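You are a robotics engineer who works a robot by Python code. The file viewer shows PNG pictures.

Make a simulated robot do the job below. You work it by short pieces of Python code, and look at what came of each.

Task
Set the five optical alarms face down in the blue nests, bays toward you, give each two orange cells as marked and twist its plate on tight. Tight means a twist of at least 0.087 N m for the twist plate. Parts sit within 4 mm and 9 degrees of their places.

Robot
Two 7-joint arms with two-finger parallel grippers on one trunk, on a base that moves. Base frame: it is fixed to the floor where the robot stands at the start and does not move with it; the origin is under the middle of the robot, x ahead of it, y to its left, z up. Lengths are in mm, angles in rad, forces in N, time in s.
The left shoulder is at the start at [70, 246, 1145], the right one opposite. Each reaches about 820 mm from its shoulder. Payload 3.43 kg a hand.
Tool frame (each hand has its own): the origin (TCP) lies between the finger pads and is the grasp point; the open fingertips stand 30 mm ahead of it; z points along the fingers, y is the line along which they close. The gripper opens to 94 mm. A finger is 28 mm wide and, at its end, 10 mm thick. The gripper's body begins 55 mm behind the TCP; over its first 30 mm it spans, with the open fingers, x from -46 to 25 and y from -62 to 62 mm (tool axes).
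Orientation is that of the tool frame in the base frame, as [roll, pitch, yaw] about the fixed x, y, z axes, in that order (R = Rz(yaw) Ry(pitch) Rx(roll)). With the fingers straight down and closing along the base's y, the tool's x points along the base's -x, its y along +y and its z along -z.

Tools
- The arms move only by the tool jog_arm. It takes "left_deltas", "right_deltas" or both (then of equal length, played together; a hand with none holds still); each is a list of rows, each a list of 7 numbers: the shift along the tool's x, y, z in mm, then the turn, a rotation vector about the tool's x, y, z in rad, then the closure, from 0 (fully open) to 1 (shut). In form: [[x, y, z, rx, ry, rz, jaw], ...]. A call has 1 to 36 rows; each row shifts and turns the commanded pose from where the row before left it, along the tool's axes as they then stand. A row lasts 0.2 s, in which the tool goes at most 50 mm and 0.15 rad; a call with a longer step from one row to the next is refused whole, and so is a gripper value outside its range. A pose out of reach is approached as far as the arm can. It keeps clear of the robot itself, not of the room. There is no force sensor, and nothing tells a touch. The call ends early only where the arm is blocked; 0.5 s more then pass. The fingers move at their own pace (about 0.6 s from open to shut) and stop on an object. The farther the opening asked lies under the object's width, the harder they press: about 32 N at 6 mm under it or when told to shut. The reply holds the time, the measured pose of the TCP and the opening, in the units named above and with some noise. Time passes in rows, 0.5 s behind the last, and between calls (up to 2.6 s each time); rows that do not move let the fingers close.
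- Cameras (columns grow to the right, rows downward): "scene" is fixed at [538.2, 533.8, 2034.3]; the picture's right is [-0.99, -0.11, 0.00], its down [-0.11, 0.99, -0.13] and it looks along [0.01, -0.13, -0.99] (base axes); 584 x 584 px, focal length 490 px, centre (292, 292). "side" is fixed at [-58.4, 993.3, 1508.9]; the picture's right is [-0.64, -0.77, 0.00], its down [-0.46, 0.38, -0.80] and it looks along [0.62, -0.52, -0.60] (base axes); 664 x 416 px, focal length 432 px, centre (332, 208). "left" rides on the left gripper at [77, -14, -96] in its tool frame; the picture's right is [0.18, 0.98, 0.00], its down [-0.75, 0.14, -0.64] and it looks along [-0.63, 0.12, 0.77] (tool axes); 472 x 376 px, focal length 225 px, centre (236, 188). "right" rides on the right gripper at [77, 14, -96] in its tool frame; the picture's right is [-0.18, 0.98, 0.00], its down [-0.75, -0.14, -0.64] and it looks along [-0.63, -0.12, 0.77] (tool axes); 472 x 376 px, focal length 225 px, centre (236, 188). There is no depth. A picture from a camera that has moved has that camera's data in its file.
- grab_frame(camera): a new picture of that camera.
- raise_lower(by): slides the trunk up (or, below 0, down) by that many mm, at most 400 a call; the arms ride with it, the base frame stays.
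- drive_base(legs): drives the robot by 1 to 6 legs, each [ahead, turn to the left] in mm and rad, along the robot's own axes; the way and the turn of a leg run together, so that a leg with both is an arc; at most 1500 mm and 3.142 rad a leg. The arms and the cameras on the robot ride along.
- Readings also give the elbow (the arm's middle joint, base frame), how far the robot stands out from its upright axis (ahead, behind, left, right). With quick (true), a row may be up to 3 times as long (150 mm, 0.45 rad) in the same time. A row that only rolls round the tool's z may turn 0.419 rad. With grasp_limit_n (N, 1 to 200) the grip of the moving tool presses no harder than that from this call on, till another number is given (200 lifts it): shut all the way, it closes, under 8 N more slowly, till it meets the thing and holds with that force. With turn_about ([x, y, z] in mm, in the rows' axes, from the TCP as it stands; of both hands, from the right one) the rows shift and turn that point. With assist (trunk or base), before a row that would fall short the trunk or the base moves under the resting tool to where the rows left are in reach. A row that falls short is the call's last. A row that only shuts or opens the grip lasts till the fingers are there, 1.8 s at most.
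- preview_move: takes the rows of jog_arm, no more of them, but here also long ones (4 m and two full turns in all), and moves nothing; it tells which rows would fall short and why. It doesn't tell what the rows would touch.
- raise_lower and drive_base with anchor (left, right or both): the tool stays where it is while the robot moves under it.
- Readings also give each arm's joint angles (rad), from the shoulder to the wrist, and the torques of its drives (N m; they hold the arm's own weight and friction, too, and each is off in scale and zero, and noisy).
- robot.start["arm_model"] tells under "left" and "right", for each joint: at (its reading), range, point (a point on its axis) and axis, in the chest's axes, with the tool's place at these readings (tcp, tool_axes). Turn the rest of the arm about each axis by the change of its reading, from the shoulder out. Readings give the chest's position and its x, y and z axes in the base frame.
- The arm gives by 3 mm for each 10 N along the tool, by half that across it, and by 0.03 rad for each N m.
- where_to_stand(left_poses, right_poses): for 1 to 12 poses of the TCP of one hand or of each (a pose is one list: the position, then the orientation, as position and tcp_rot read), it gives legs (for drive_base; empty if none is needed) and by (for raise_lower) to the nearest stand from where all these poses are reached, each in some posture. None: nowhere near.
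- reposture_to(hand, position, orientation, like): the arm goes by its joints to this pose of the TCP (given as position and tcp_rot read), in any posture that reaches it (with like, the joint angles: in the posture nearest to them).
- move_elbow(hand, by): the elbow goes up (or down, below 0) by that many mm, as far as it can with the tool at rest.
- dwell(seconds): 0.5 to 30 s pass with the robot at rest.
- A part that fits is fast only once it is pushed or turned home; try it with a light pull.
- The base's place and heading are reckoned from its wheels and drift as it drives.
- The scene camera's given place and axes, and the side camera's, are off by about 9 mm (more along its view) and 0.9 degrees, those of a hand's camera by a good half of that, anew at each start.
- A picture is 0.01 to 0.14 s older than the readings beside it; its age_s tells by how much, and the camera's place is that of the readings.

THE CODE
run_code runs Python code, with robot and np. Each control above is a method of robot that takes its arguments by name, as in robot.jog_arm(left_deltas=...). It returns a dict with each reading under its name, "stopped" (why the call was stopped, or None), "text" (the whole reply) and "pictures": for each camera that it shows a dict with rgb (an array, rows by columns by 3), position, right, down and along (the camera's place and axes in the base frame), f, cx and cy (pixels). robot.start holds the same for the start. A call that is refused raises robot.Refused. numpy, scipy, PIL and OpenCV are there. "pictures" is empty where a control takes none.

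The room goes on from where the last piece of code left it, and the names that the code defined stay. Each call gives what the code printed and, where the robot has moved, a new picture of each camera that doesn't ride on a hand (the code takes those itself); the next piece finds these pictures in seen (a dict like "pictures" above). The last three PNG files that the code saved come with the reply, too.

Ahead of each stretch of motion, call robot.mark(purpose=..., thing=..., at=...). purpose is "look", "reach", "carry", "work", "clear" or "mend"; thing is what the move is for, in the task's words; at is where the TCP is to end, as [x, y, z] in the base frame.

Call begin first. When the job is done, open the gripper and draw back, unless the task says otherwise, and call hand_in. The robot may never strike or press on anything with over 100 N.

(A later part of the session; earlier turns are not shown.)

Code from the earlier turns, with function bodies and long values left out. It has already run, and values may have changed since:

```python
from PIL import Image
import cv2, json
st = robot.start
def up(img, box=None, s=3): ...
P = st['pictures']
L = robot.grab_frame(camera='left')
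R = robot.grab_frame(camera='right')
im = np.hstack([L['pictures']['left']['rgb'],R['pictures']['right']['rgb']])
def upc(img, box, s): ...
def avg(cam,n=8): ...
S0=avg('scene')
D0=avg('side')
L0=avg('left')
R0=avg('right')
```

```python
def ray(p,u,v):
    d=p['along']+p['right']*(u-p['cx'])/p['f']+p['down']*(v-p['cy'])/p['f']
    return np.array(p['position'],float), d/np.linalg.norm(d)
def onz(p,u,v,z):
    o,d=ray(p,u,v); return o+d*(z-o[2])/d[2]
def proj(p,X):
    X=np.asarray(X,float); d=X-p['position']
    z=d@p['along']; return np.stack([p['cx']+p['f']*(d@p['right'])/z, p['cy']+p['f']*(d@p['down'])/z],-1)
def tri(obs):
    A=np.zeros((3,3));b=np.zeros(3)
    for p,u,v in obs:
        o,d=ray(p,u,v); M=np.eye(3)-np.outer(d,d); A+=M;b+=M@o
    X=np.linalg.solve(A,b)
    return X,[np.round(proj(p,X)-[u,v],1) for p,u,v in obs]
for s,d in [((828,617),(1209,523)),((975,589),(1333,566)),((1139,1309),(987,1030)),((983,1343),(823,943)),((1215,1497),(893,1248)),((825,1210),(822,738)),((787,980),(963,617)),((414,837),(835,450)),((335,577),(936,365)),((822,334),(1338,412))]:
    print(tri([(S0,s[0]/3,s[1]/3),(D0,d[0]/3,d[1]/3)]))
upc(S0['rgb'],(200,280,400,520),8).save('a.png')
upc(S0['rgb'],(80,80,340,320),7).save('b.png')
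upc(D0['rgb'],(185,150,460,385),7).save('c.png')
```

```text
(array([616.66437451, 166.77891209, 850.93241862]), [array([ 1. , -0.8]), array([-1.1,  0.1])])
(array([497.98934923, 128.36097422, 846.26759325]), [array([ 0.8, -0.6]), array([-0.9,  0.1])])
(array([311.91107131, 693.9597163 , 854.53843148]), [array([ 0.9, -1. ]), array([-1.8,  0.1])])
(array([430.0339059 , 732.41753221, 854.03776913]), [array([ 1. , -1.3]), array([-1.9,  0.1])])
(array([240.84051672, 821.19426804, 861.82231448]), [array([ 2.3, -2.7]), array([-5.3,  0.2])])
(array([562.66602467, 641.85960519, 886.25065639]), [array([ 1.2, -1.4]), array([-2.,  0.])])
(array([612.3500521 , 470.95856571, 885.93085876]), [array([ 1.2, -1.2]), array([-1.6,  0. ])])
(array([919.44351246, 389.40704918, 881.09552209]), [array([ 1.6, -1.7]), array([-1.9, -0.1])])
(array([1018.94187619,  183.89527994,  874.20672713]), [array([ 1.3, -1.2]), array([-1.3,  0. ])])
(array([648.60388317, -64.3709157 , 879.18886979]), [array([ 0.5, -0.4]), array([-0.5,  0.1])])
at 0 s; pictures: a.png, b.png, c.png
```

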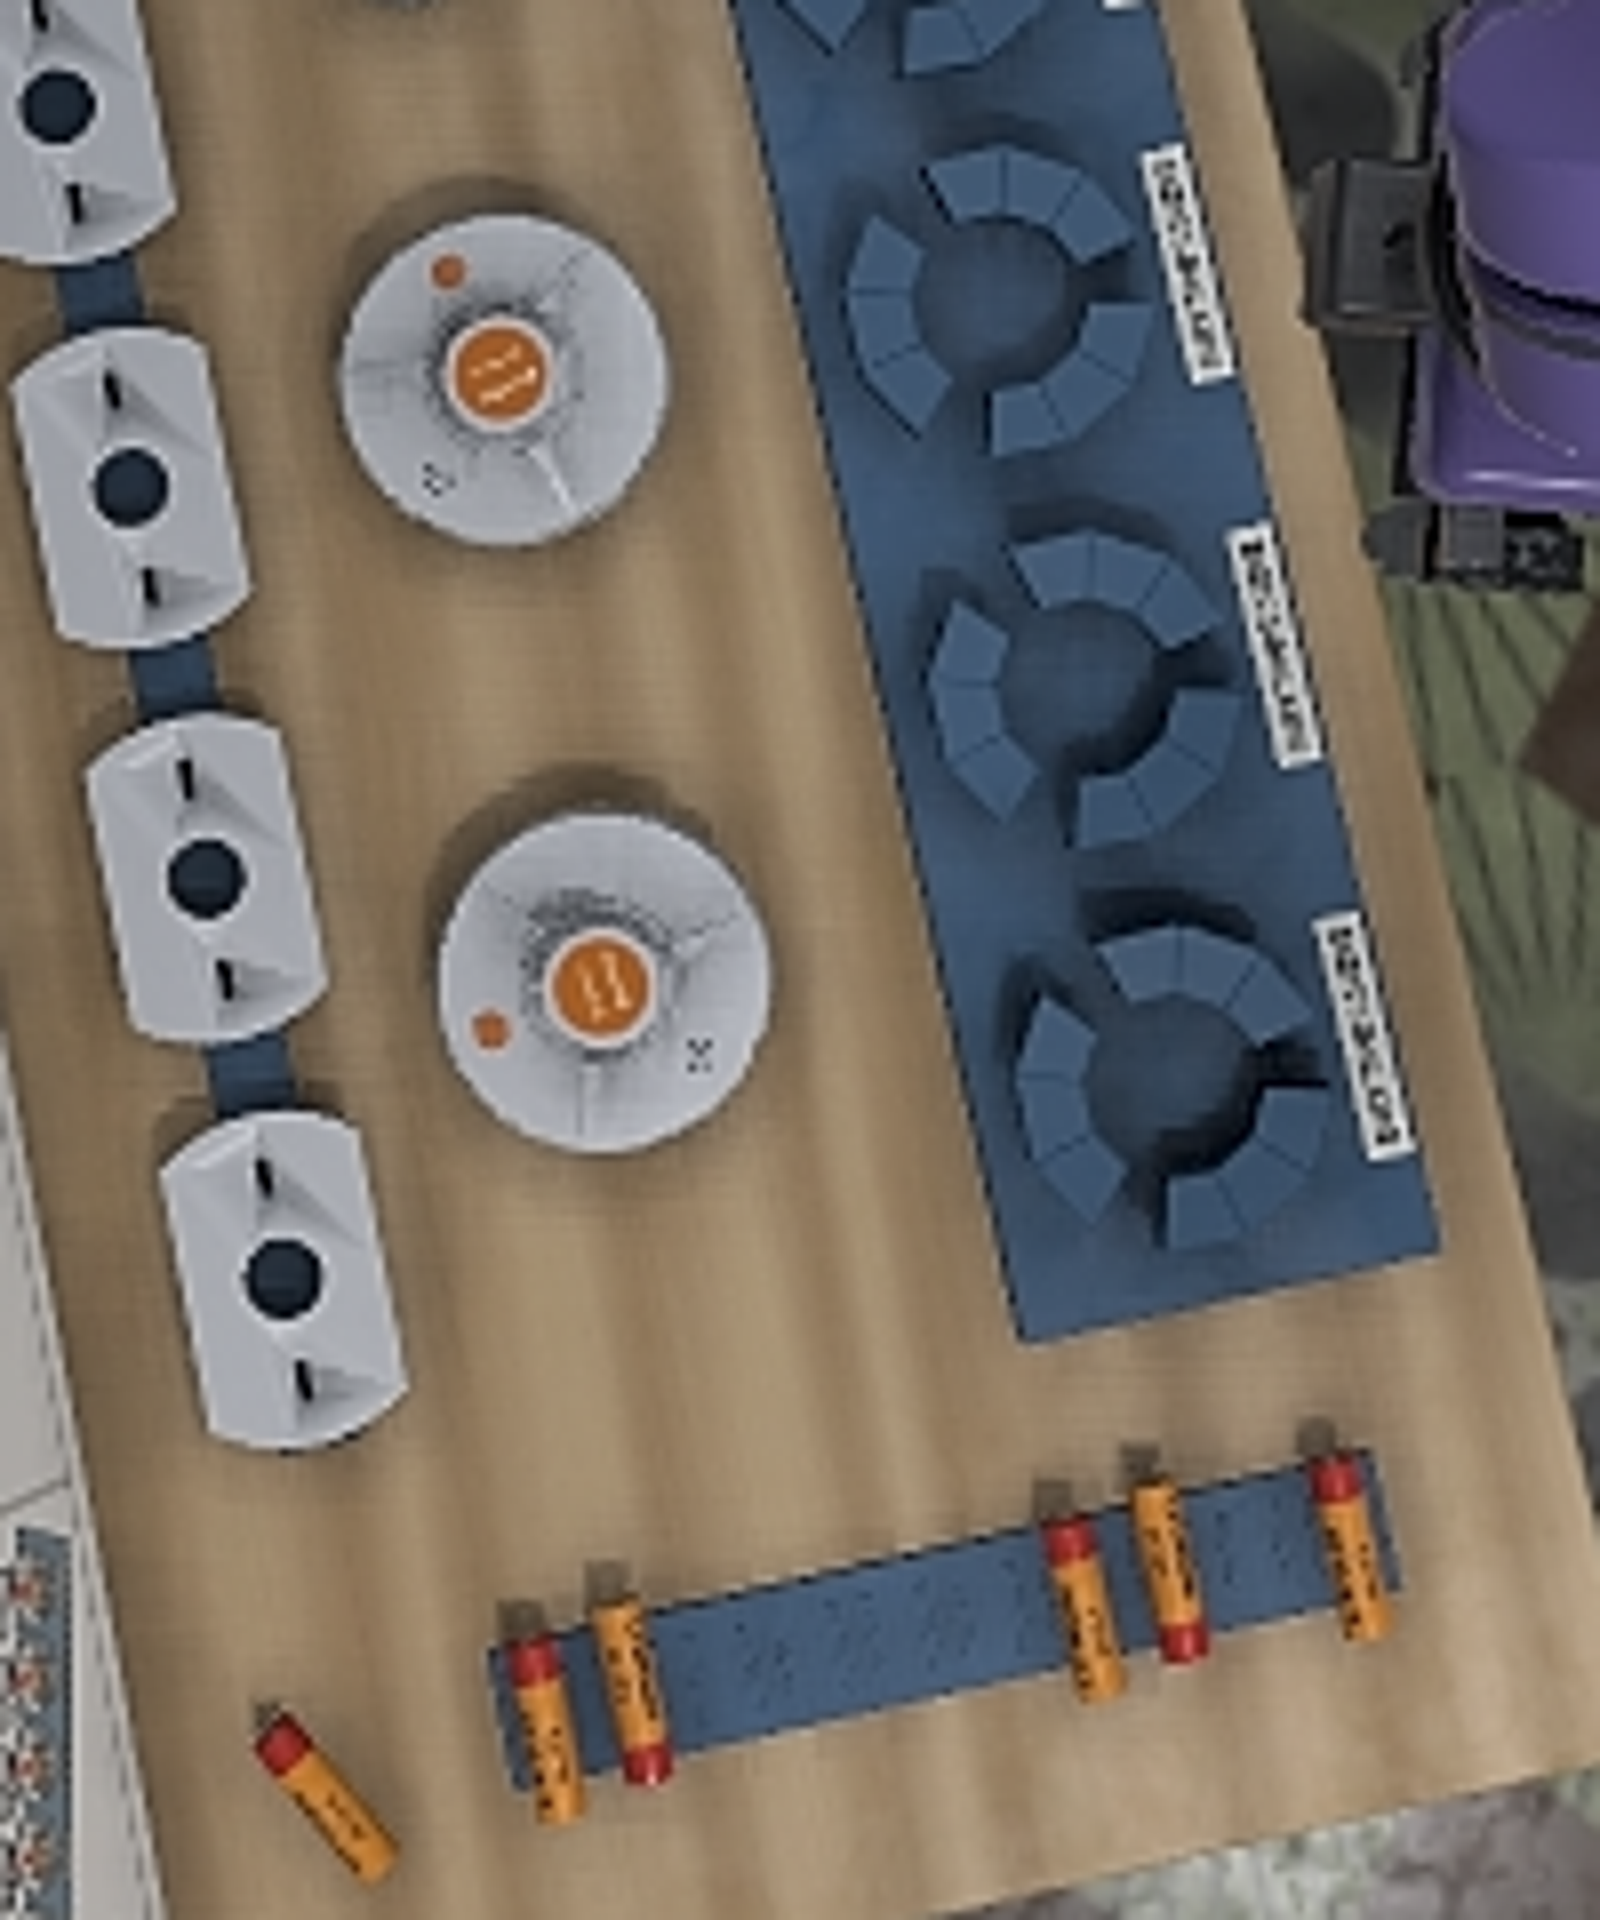

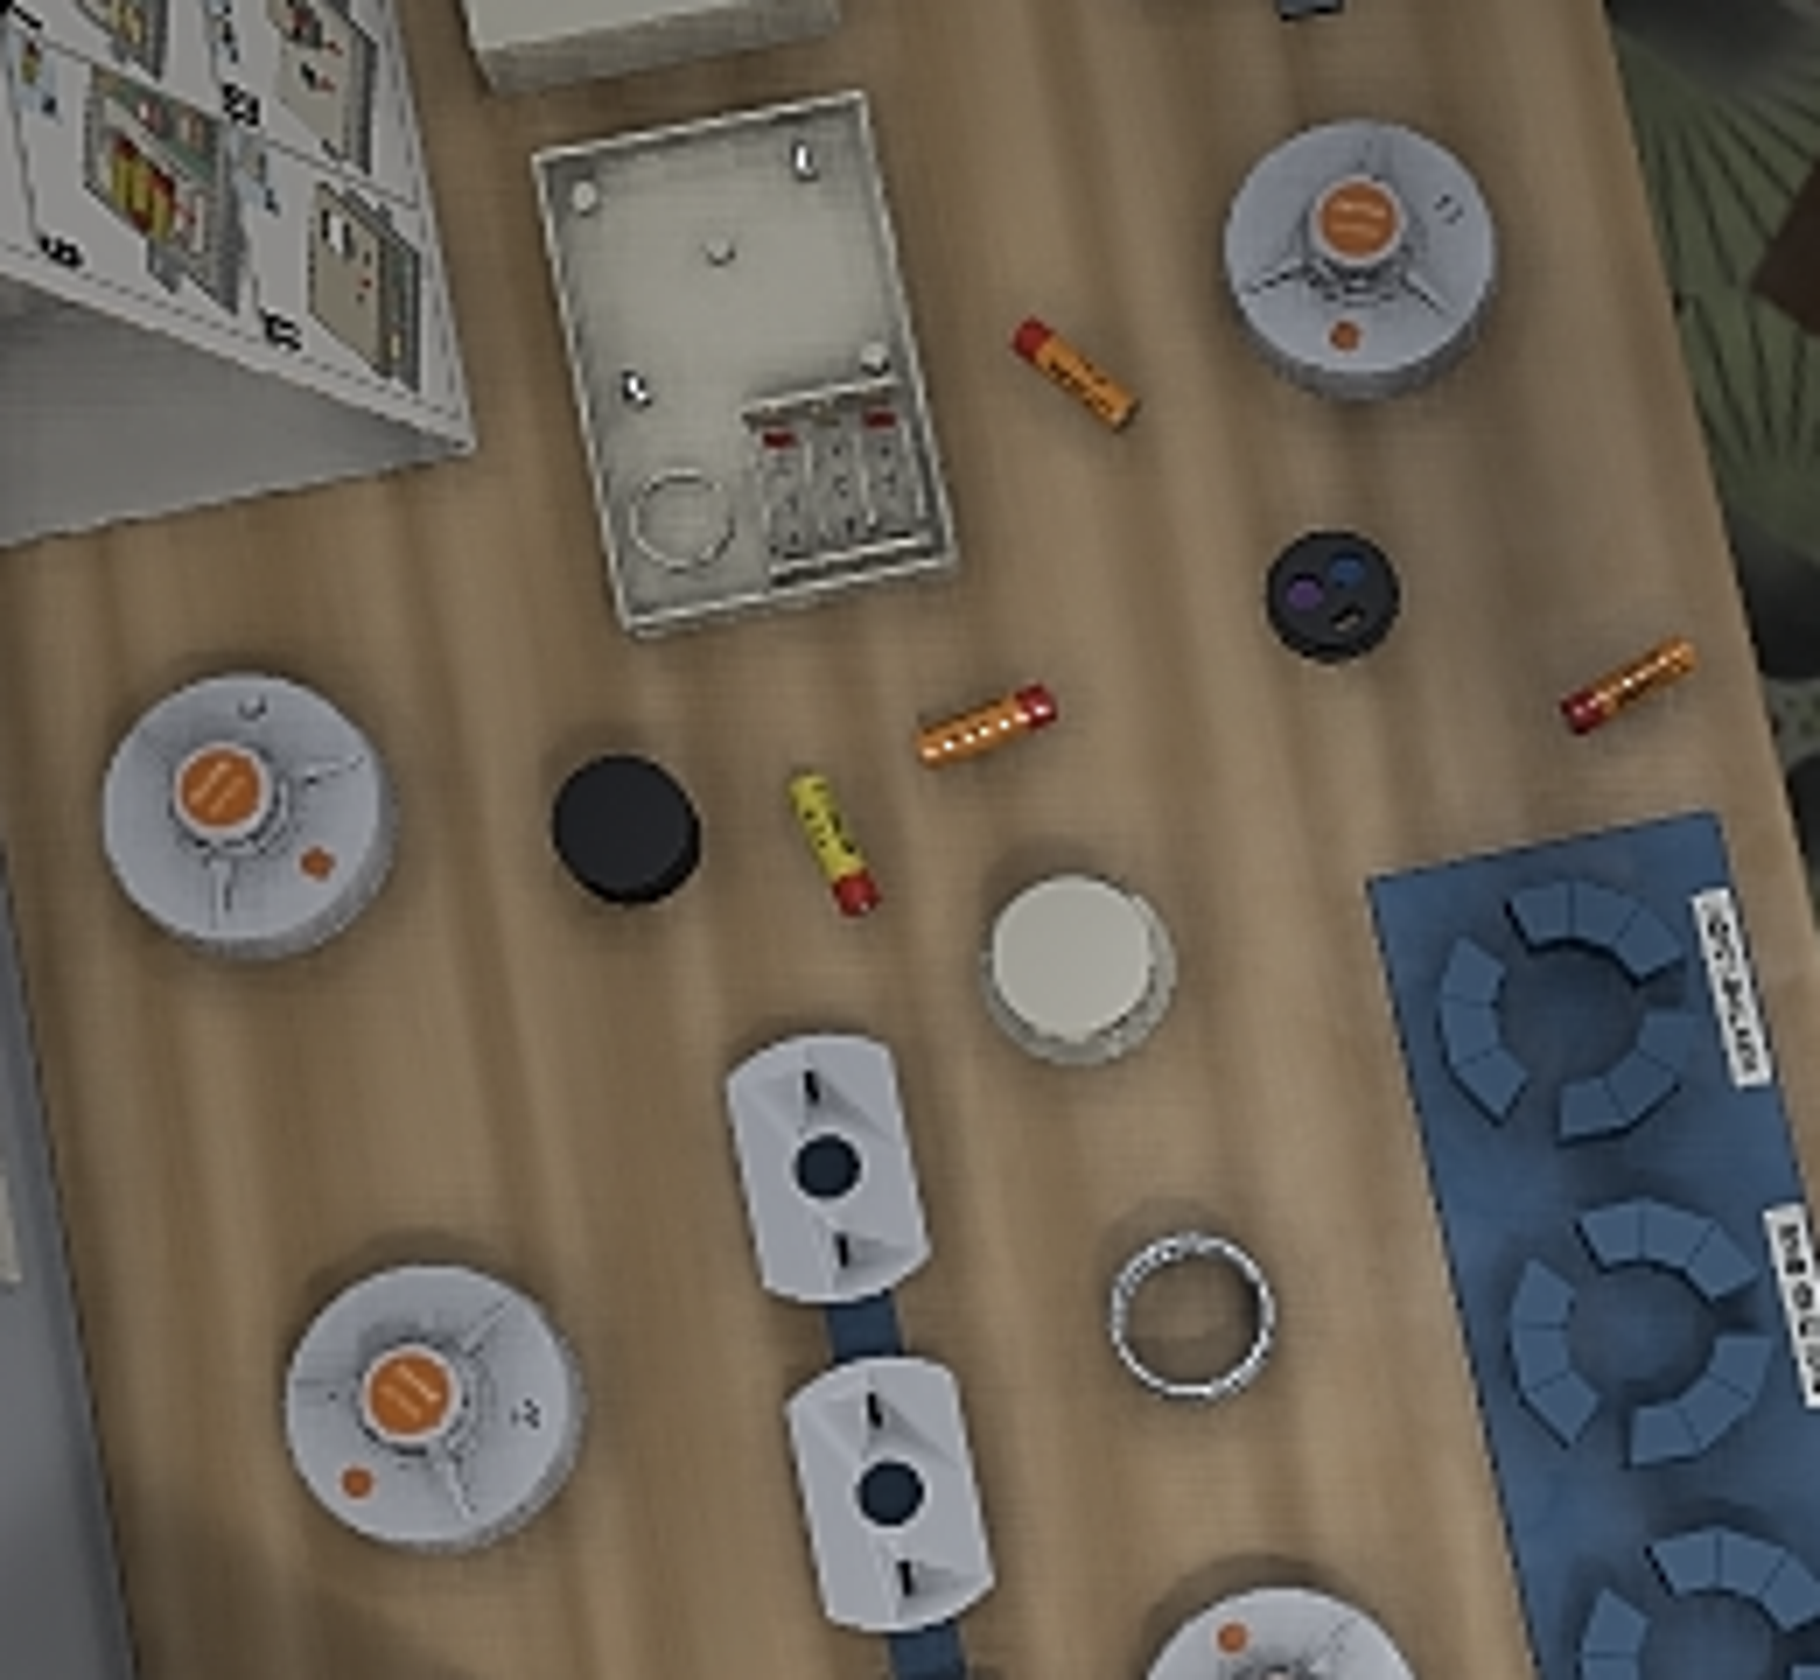

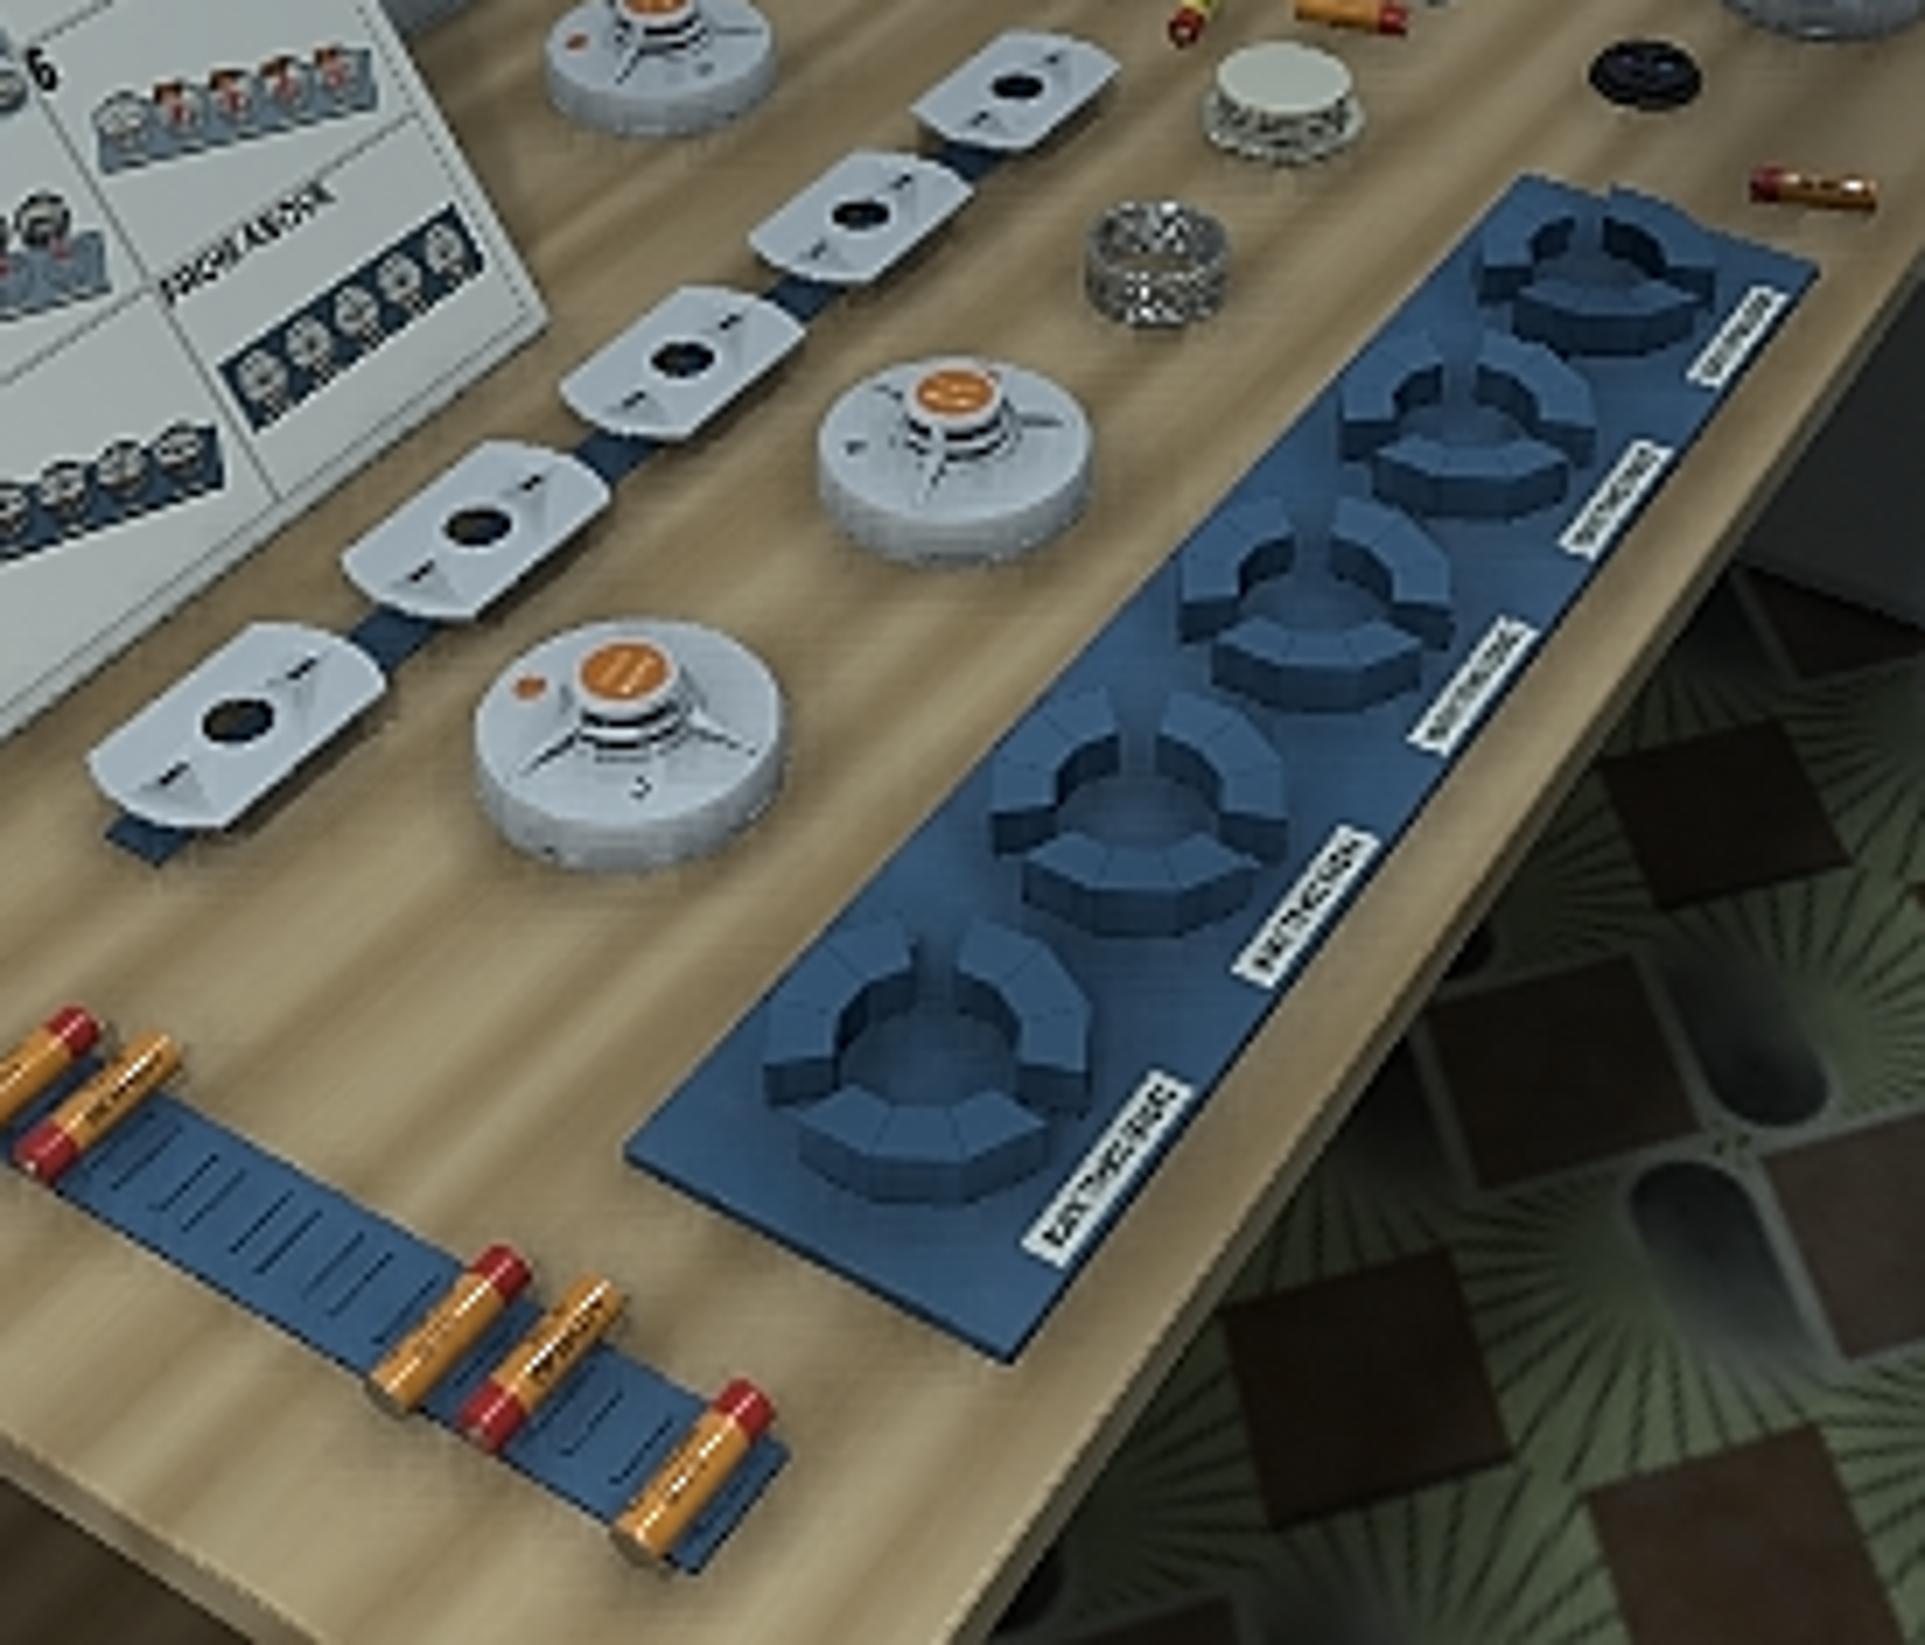

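```python
import time
from PIL import ImageDraw
def crop(p, box, s, grid=10, pts=None, lines=None, gain=1.0):
    img=p['rgb'] if isinstance(p,dict) else p
    if gain!=1: img=(255*(img/255.)**(1/gain)).astype(np.uint8)
    box=tuple(int(round(b)) for b in box)
    im=Image.fromarray(img).crop(box); im=im.resize((int(im.width*s),int(im.height*s)),Image.BICUBIC)
    d=ImageDraw.Draw(im)
    if grid:
        for x in range((box[0]//grid+1)*grid,box[2],grid):
            X=(x-box[0])*s; d.line([X,0,X,8],fill=(255,255,0)); d.text((X+2,8),str(x),fill=(255,255,0))
        for y in range((box[1]//grid+1)*grid,box[3],grid):
            Y=(y-box[1])*s; d.line([0,Y,8,Y],fill=(255,255,0)); d.text((10,Y-5),str(y),fill=(255,255,0))
    if pts is not None:
        for q in pts:
            X=(q[0]-box[0])*s;Y=(q[1]-box[1])*s
            d.line([X-5,Y,X+5,Y],fill=(0,255,0)); d.line([X,Y-5,X,Y+5],fill=(0,255,0))
    if lines is not None:
        for k,l in enumerate(lines):
            col=(0,255,0)
            if isinstance(l,tuple): l,col=l
            l=(np.asarray(l)-box[:2])*s
            d.line([tuple(x) for x in l],fill=col)
    return im
def hcat(ims):
    W=sum(i.width for i in ims);H=max(i.height for i in ims);o=Image.new('RGB',(W,H));x=0
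    for i in ims:o.paste(i,(x,0));x+=i.width
    return o
def vcat(ims):
    W=max(i.width for i in ims);H=sum(i.height for i in ims);o=Image.new('RGB',(W,H));x=0
    for i in ims:o.paste(i,(0,x));x+=i.height
    return o
crop(L0,(0,0,472,280),4,20).save('a.png')
crop(R0,(0,40,472,280),4,20).save('b.png')
vcat([hcat([crop(D0,(247,230,303,280),16),crop(D0,(295,192,347,242),16)]),hcat([crop(L0,(196,146,252,196),16),crop(R0,(194,184,250,234),16)])]).save('c.png')
```

```text
at 0 s; pictures: a.png, b.png, c.png
```

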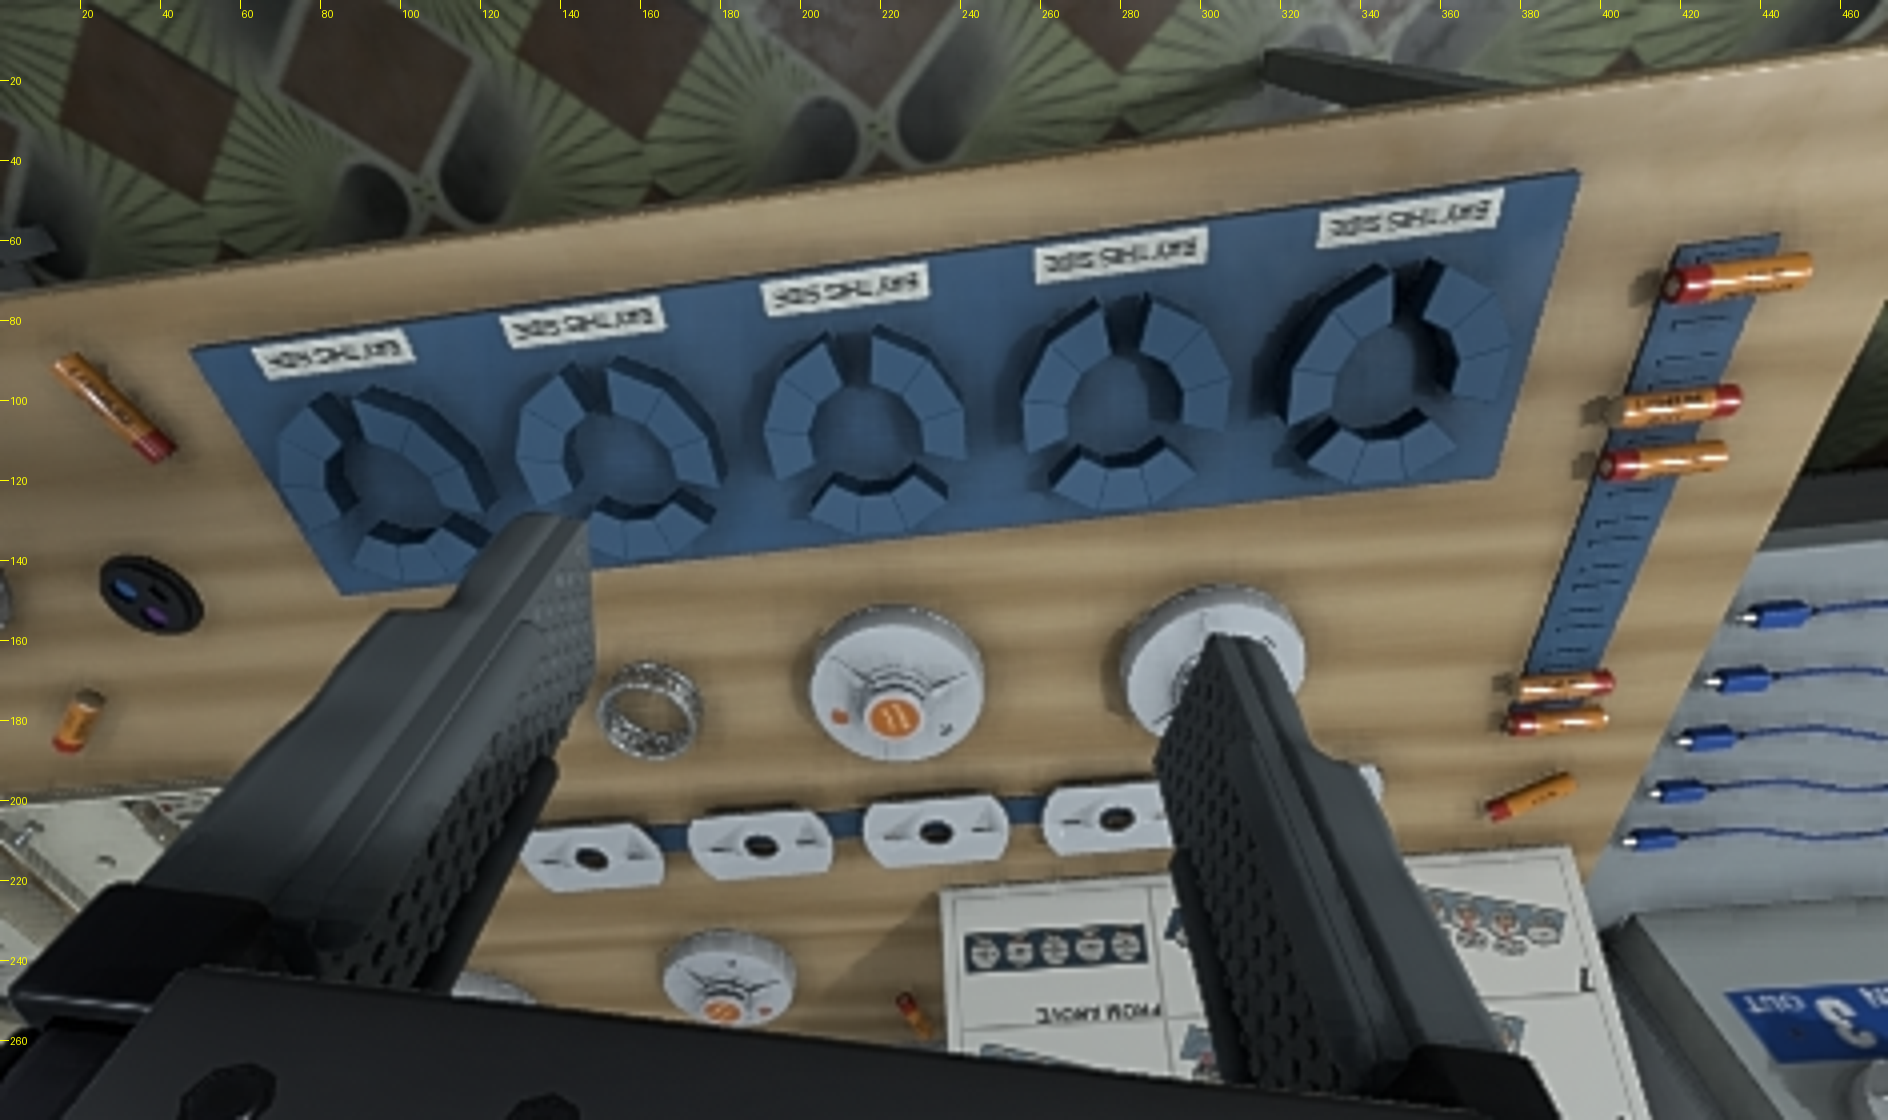

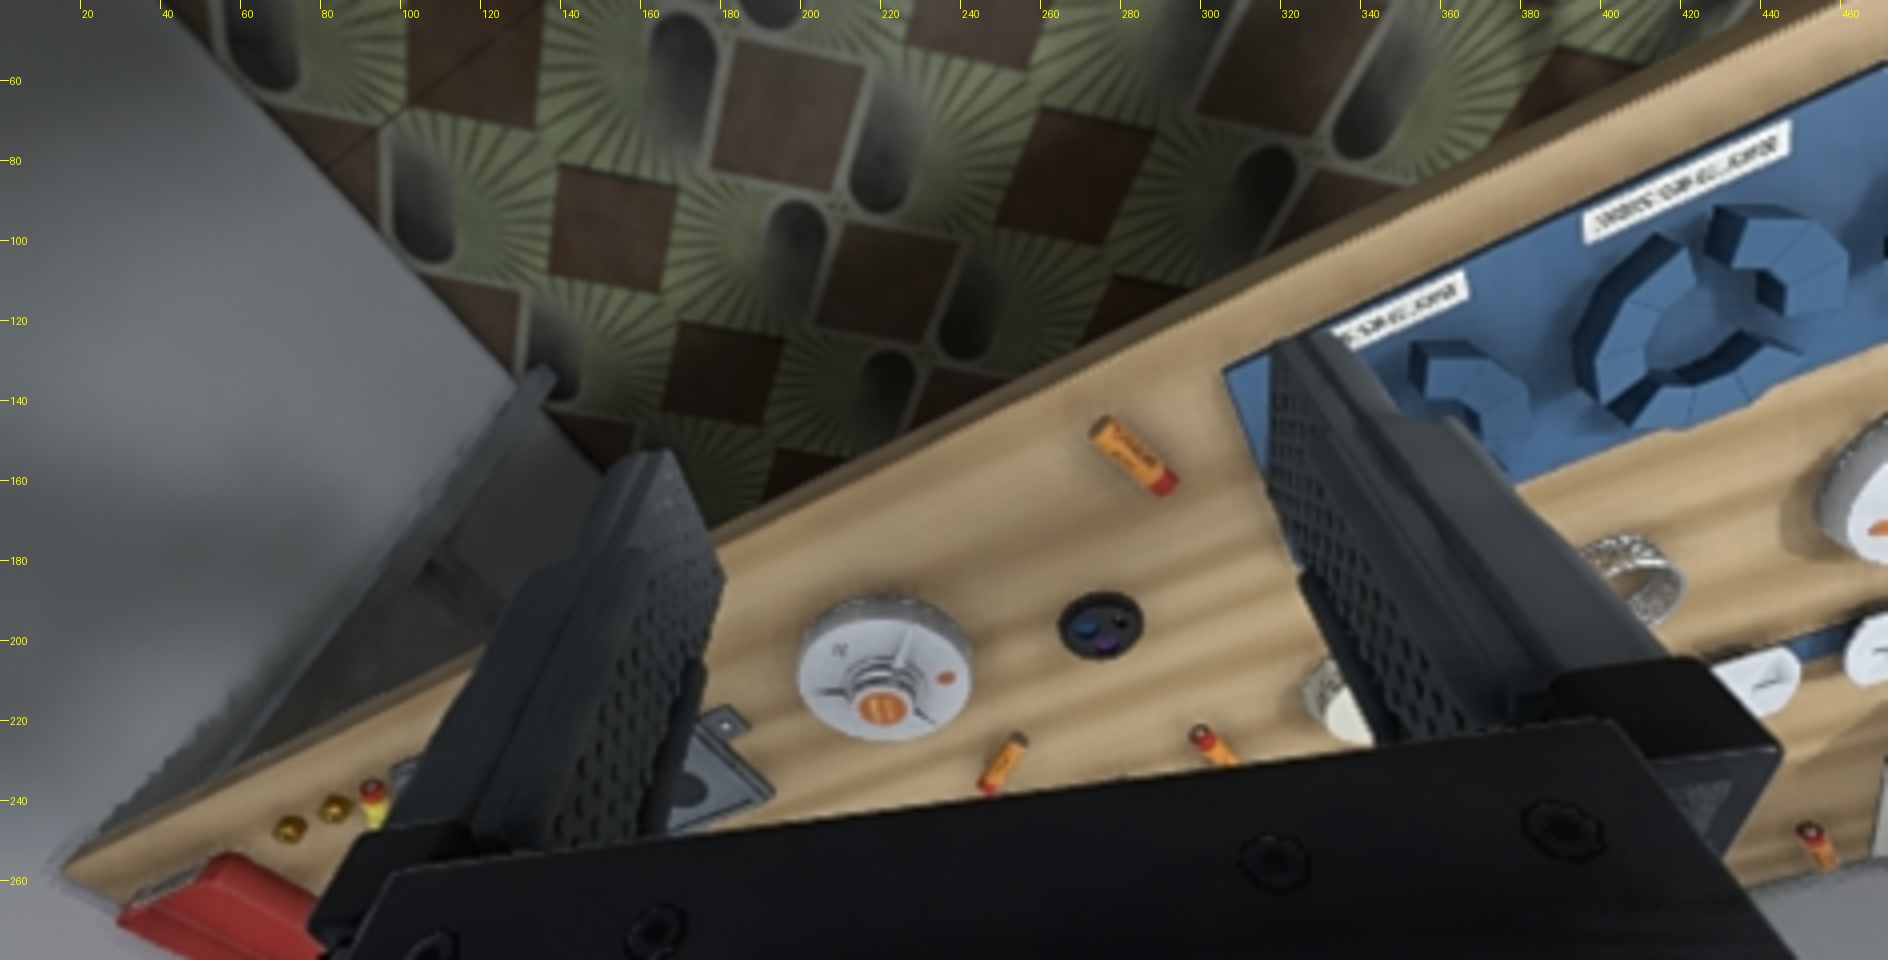

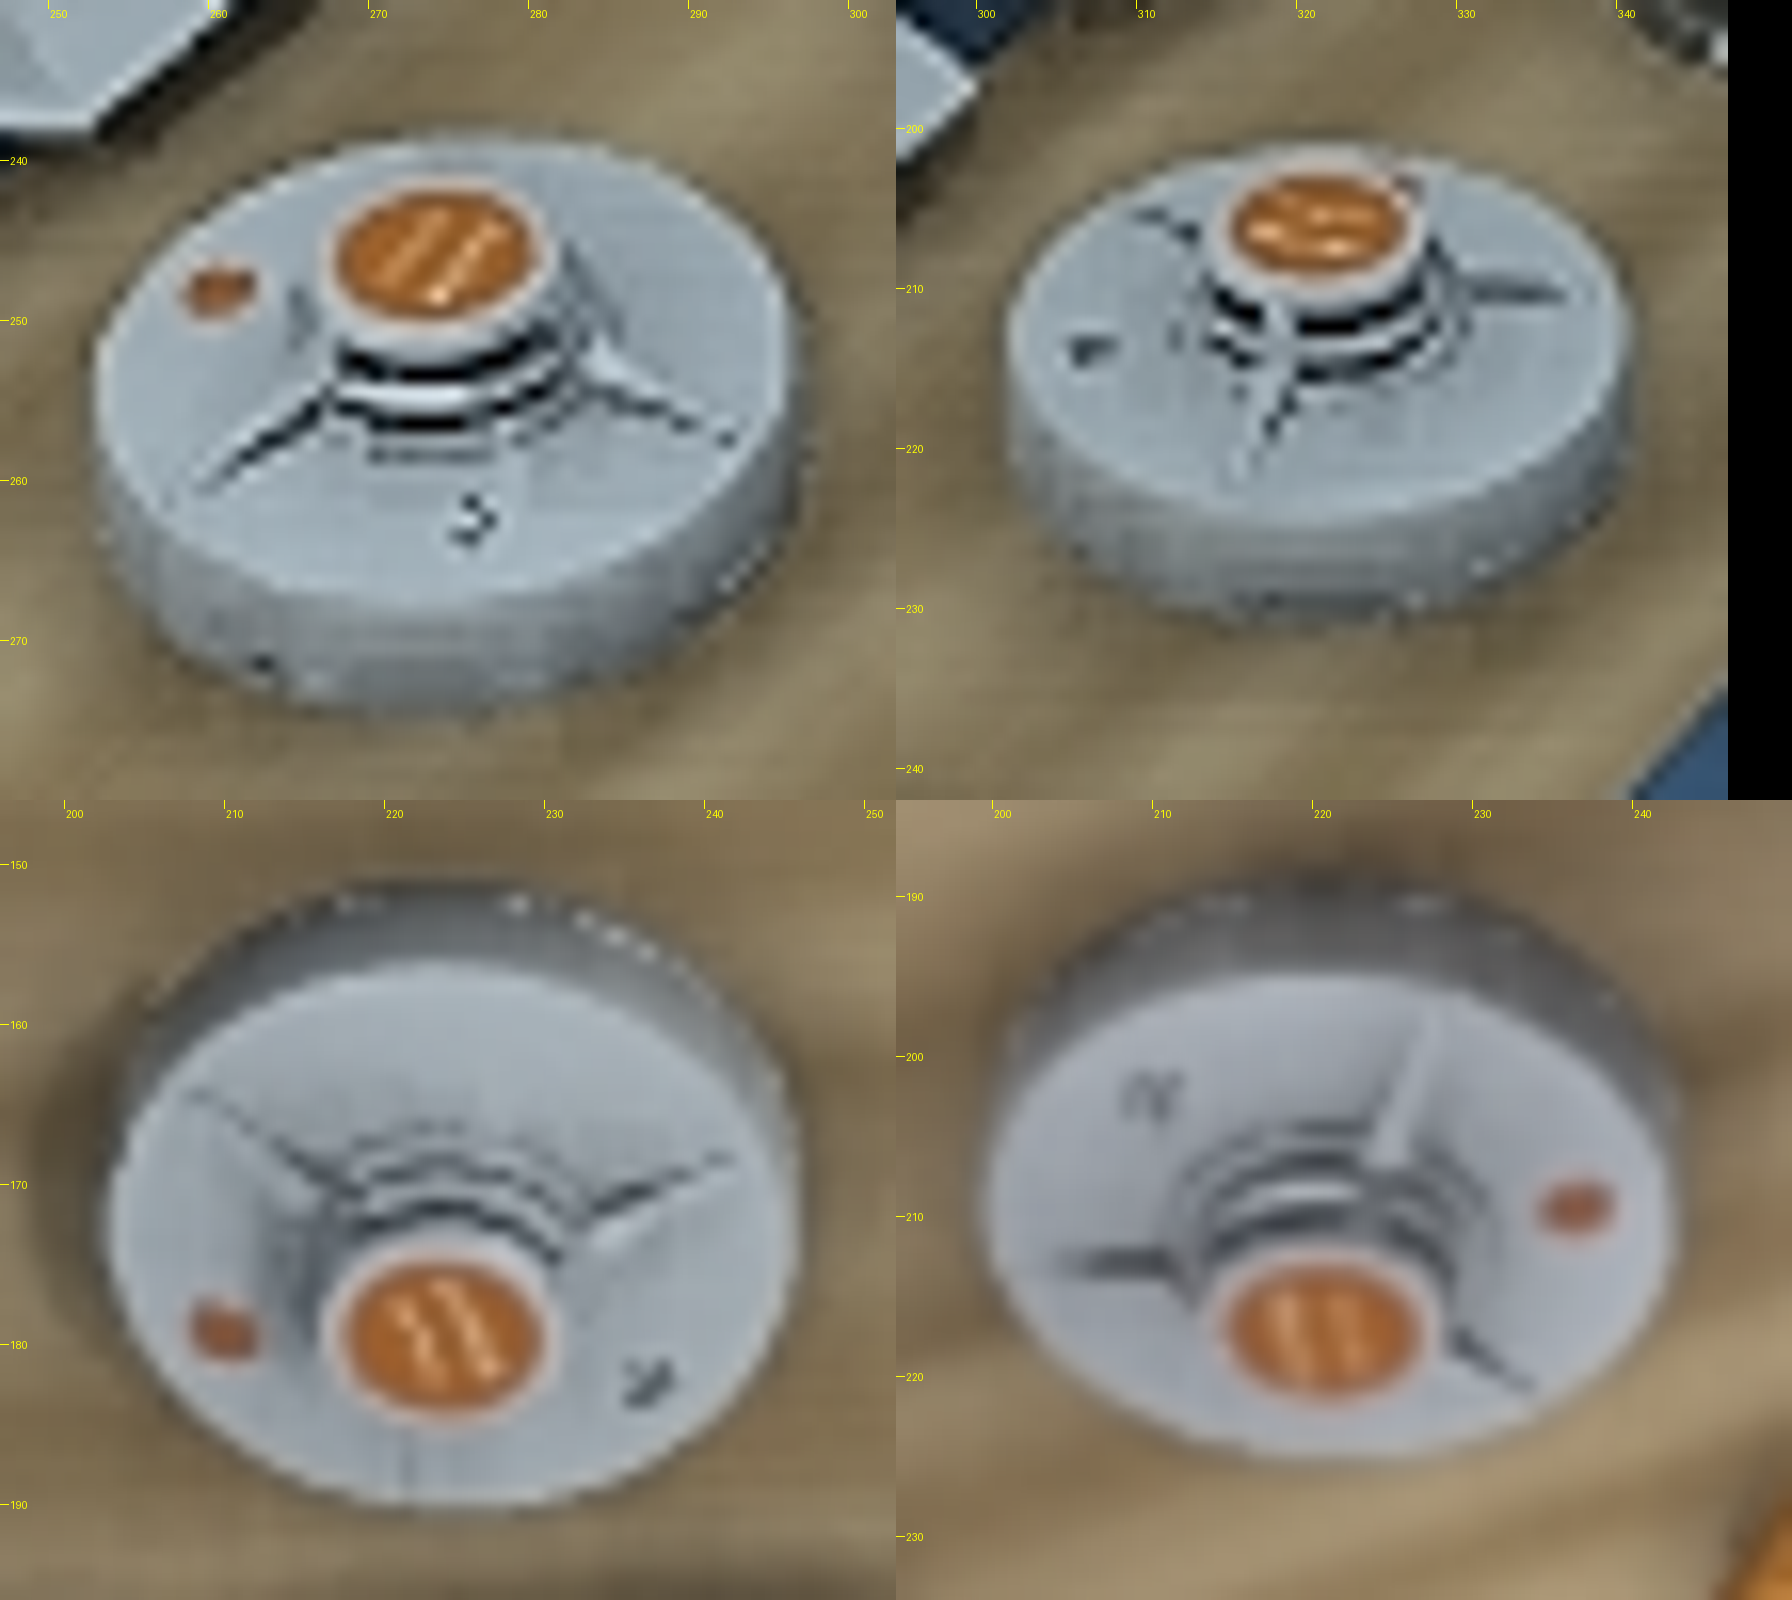

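```python
from scipy.spatial.transform import Rotation as Rot
from scipy.optimize import least_squares
from scipy import ndimage as ndi
def score(img,kind):
    f=img.astype(float); r,g,b=f[...,0],f[...,1],f[...,2]
    if kind=='orange': return (r-b)
    if kind=='dark': return -(r+g+b)/3
    if kind=='white': return (r+g+b)/3
    if kind=='red': return r-g
def blob(p,u,v,kind,rad):
    # region grown at half contrast on a 4x upsampled patch; returns centroid, area
    img=p['rgb'];H,W=img.shape[:2]
    x0,x1,y0,y1=int(u-rad-2),int(u+rad+3),int(v-rad-2),int(v+rad+3)
    x0=max(x0,0);y0=max(y0,0);x1=min(x1,W);y1=min(y1,H)
    s=cv2.resize(score(img[y0:y1,x0:x1],kind).astype(np.float32),None,fx=6,fy=6,interpolation=cv2.INTER_LINEAR)
    yy,xx=np.mgrid[:s.shape[0],:s.shape[1]]; X=(xx+.5)/6+x0;Y=(yy+.5)/6+y0
    rr=np.hypot(X-u,Y-v)
    hi=np.percentile(s[rr<rad*0.5],80); lo=np.percentile(s[(rr<rad+1)],12)
    m=ndi.binary_fill_holes((s>(hi+lo)/2))
    lab,n=ndi.label(m)
    ids=lab[(rr<rad*0.4)]; ids=ids[ids>0]
    if len(ids)==0: return None
    k=np.bincount(ids).argmax(); m=lab==k
    return np.array([X[m].mean(),Y[m].mean()]), m.sum()/36
PICS={'S0':S0,'D0':D0,'L0':L0,'R0':R0}
OBS=[]
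def addb(name,pic,u,v,kind,rad,sig=0.25):
    c,a=blob(PICS[pic],u,v,kind,rad); c2,a=blob(PICS[pic],*c,kind,rad)
    OBS.append((name,pic,c2[0],c2[1],sig)); 
    if np.hypot(c2[0]-u,c2[1]-v)>1.2: print('moved',name,pic,c2,u,v,a)
def add(name,pic,u,v,sig=0.5): OBS.append((name,pic,u,v,sig))
for n,(u,v) in dict(T1=(825,1210),T2=(787,980),T3=(414,837),T4=(335,577),T5=(822,334)).items(): addb(n,'S0',u/3,v/3,'orange',7.5)
for n,(u,v) in dict(E1=(783,1226),E2=(768,942),E3=(393,875),E4=(376,610),E5=(817,384)).items(): addb(n,'S0',u/3,v/3,'orange',3.5)
for n,(u,v) in dict(H1=(706,1320),H2=(677,1169),H3=(649,1023),H4=(621,880),H5=(595,740)).items(): addb(n,'S0',u/3,v/3,'dark',7)
for n,(u,v) in dict(T1=(822,738),T2=(963,617),T3=(835,450),T5=(1338,412)).items(): addb(n,'D0',u/3,v/3,'orange',6)
addb('E1','D0',260.6,248.2,'orange',3.5); addb('E3','D0',803/3,468/3,'orange',3)
for n,(u,v) in dict(H1=(657,759),H2=(760,676),H3=(848,604),H4=(924,542),H5=(991,487)).items(): addb(n,'D0',u/3,v/3,'dark',6)
addb('T2','L0',223.7,179.6,'orange',7.5); addb('E2','L0',210,179.3,'orange',3.5)
for n,(u,v) in dict(H2=(1116,819),H3=(935,832),H4=(760,846),H5=(592,859)).items(): addb(n,'L0',u/4,v/4,'dark',6)
addb('T5','R0',220.6,217.3,'orange',7.5); addb('E5','R0',236.5,209.5,'orange',3.5)
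# label centres
for n,(u,v) in dict(B1=(1110,1228),B2=(1079,1082),B3=(1045,938),B4=(1013,799),B5=(982,663)).items(): addb(n,'S0',u/3,v/3,'white',16,0.35)
for n,(u,v) in dict(B1=(1029,950),B2=(1114,839),B3=(1186,745),B4=(1246,665),B5=(1297,594)).items(): addb(n,'D0',u/3,v/3,'white',17,0.5)
for n,(u,v) in dict(B1=(1410,217),B2=(1121,254),B3=(845,289),B4=(583,322),B5=(333,354)).items(): addb(n,'L0',u/4,v/4,'white',25,0.5)
addb('B4','R0',1687/4,40+182/4,'white',29,1.0)
# tray corners
add('C1','S0',200+1022/8,280+1345/8); add('C2','S0',200+1440/8,280+1248/8); add('C3','S0',80+1717/7,80+812/7); add('C4','S0',80+1367/7,80+881/7)
add('C1','D0',185+624/7,150+1147/7); add('C2','D0',185+1006/7,150+1350/7); add('C3','D0',185+1820/7,150+266/7); add('C4','D0',185+1524/7,150+173/7)
add('C1','L0',1495/4,476/4); add('C2','L0',1579/4,174/4); add('C3','L0',190/4,352/4); add('C4','L0',342/4,595/4)
add('C3','R0',1225/4,40+374/4)
# small discs on the black part
add('K1','S0',80+1303/7,80+594/7,.3); add('K2','S0',80+1346/7,80+570/7,.3)
add('K1','L0',154/4,615/4,.4); add('K2','L0',123/4,589/4,.4)
add('K1','R0',1106/4,40+643/4,.4); add('K2','R0',1084/4,40+629/4,.4)
ims=[]
for k in ['S0','D0','L0']:
    p=PICS[k]; H,W=p['rgb'].shape[:2]
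    crop(p,(0,0,W,H),3,20,pts=[(o[2],o[3]) for o in OBS if o[1]==k]).save(k+'.png')
```

```text
moved T5 D0 [443.75202634 133.63460703] 446.0 137.33333333333334 127.94444444444444
at 0 s; pictures: S0.png, D0.png, L0.png
```

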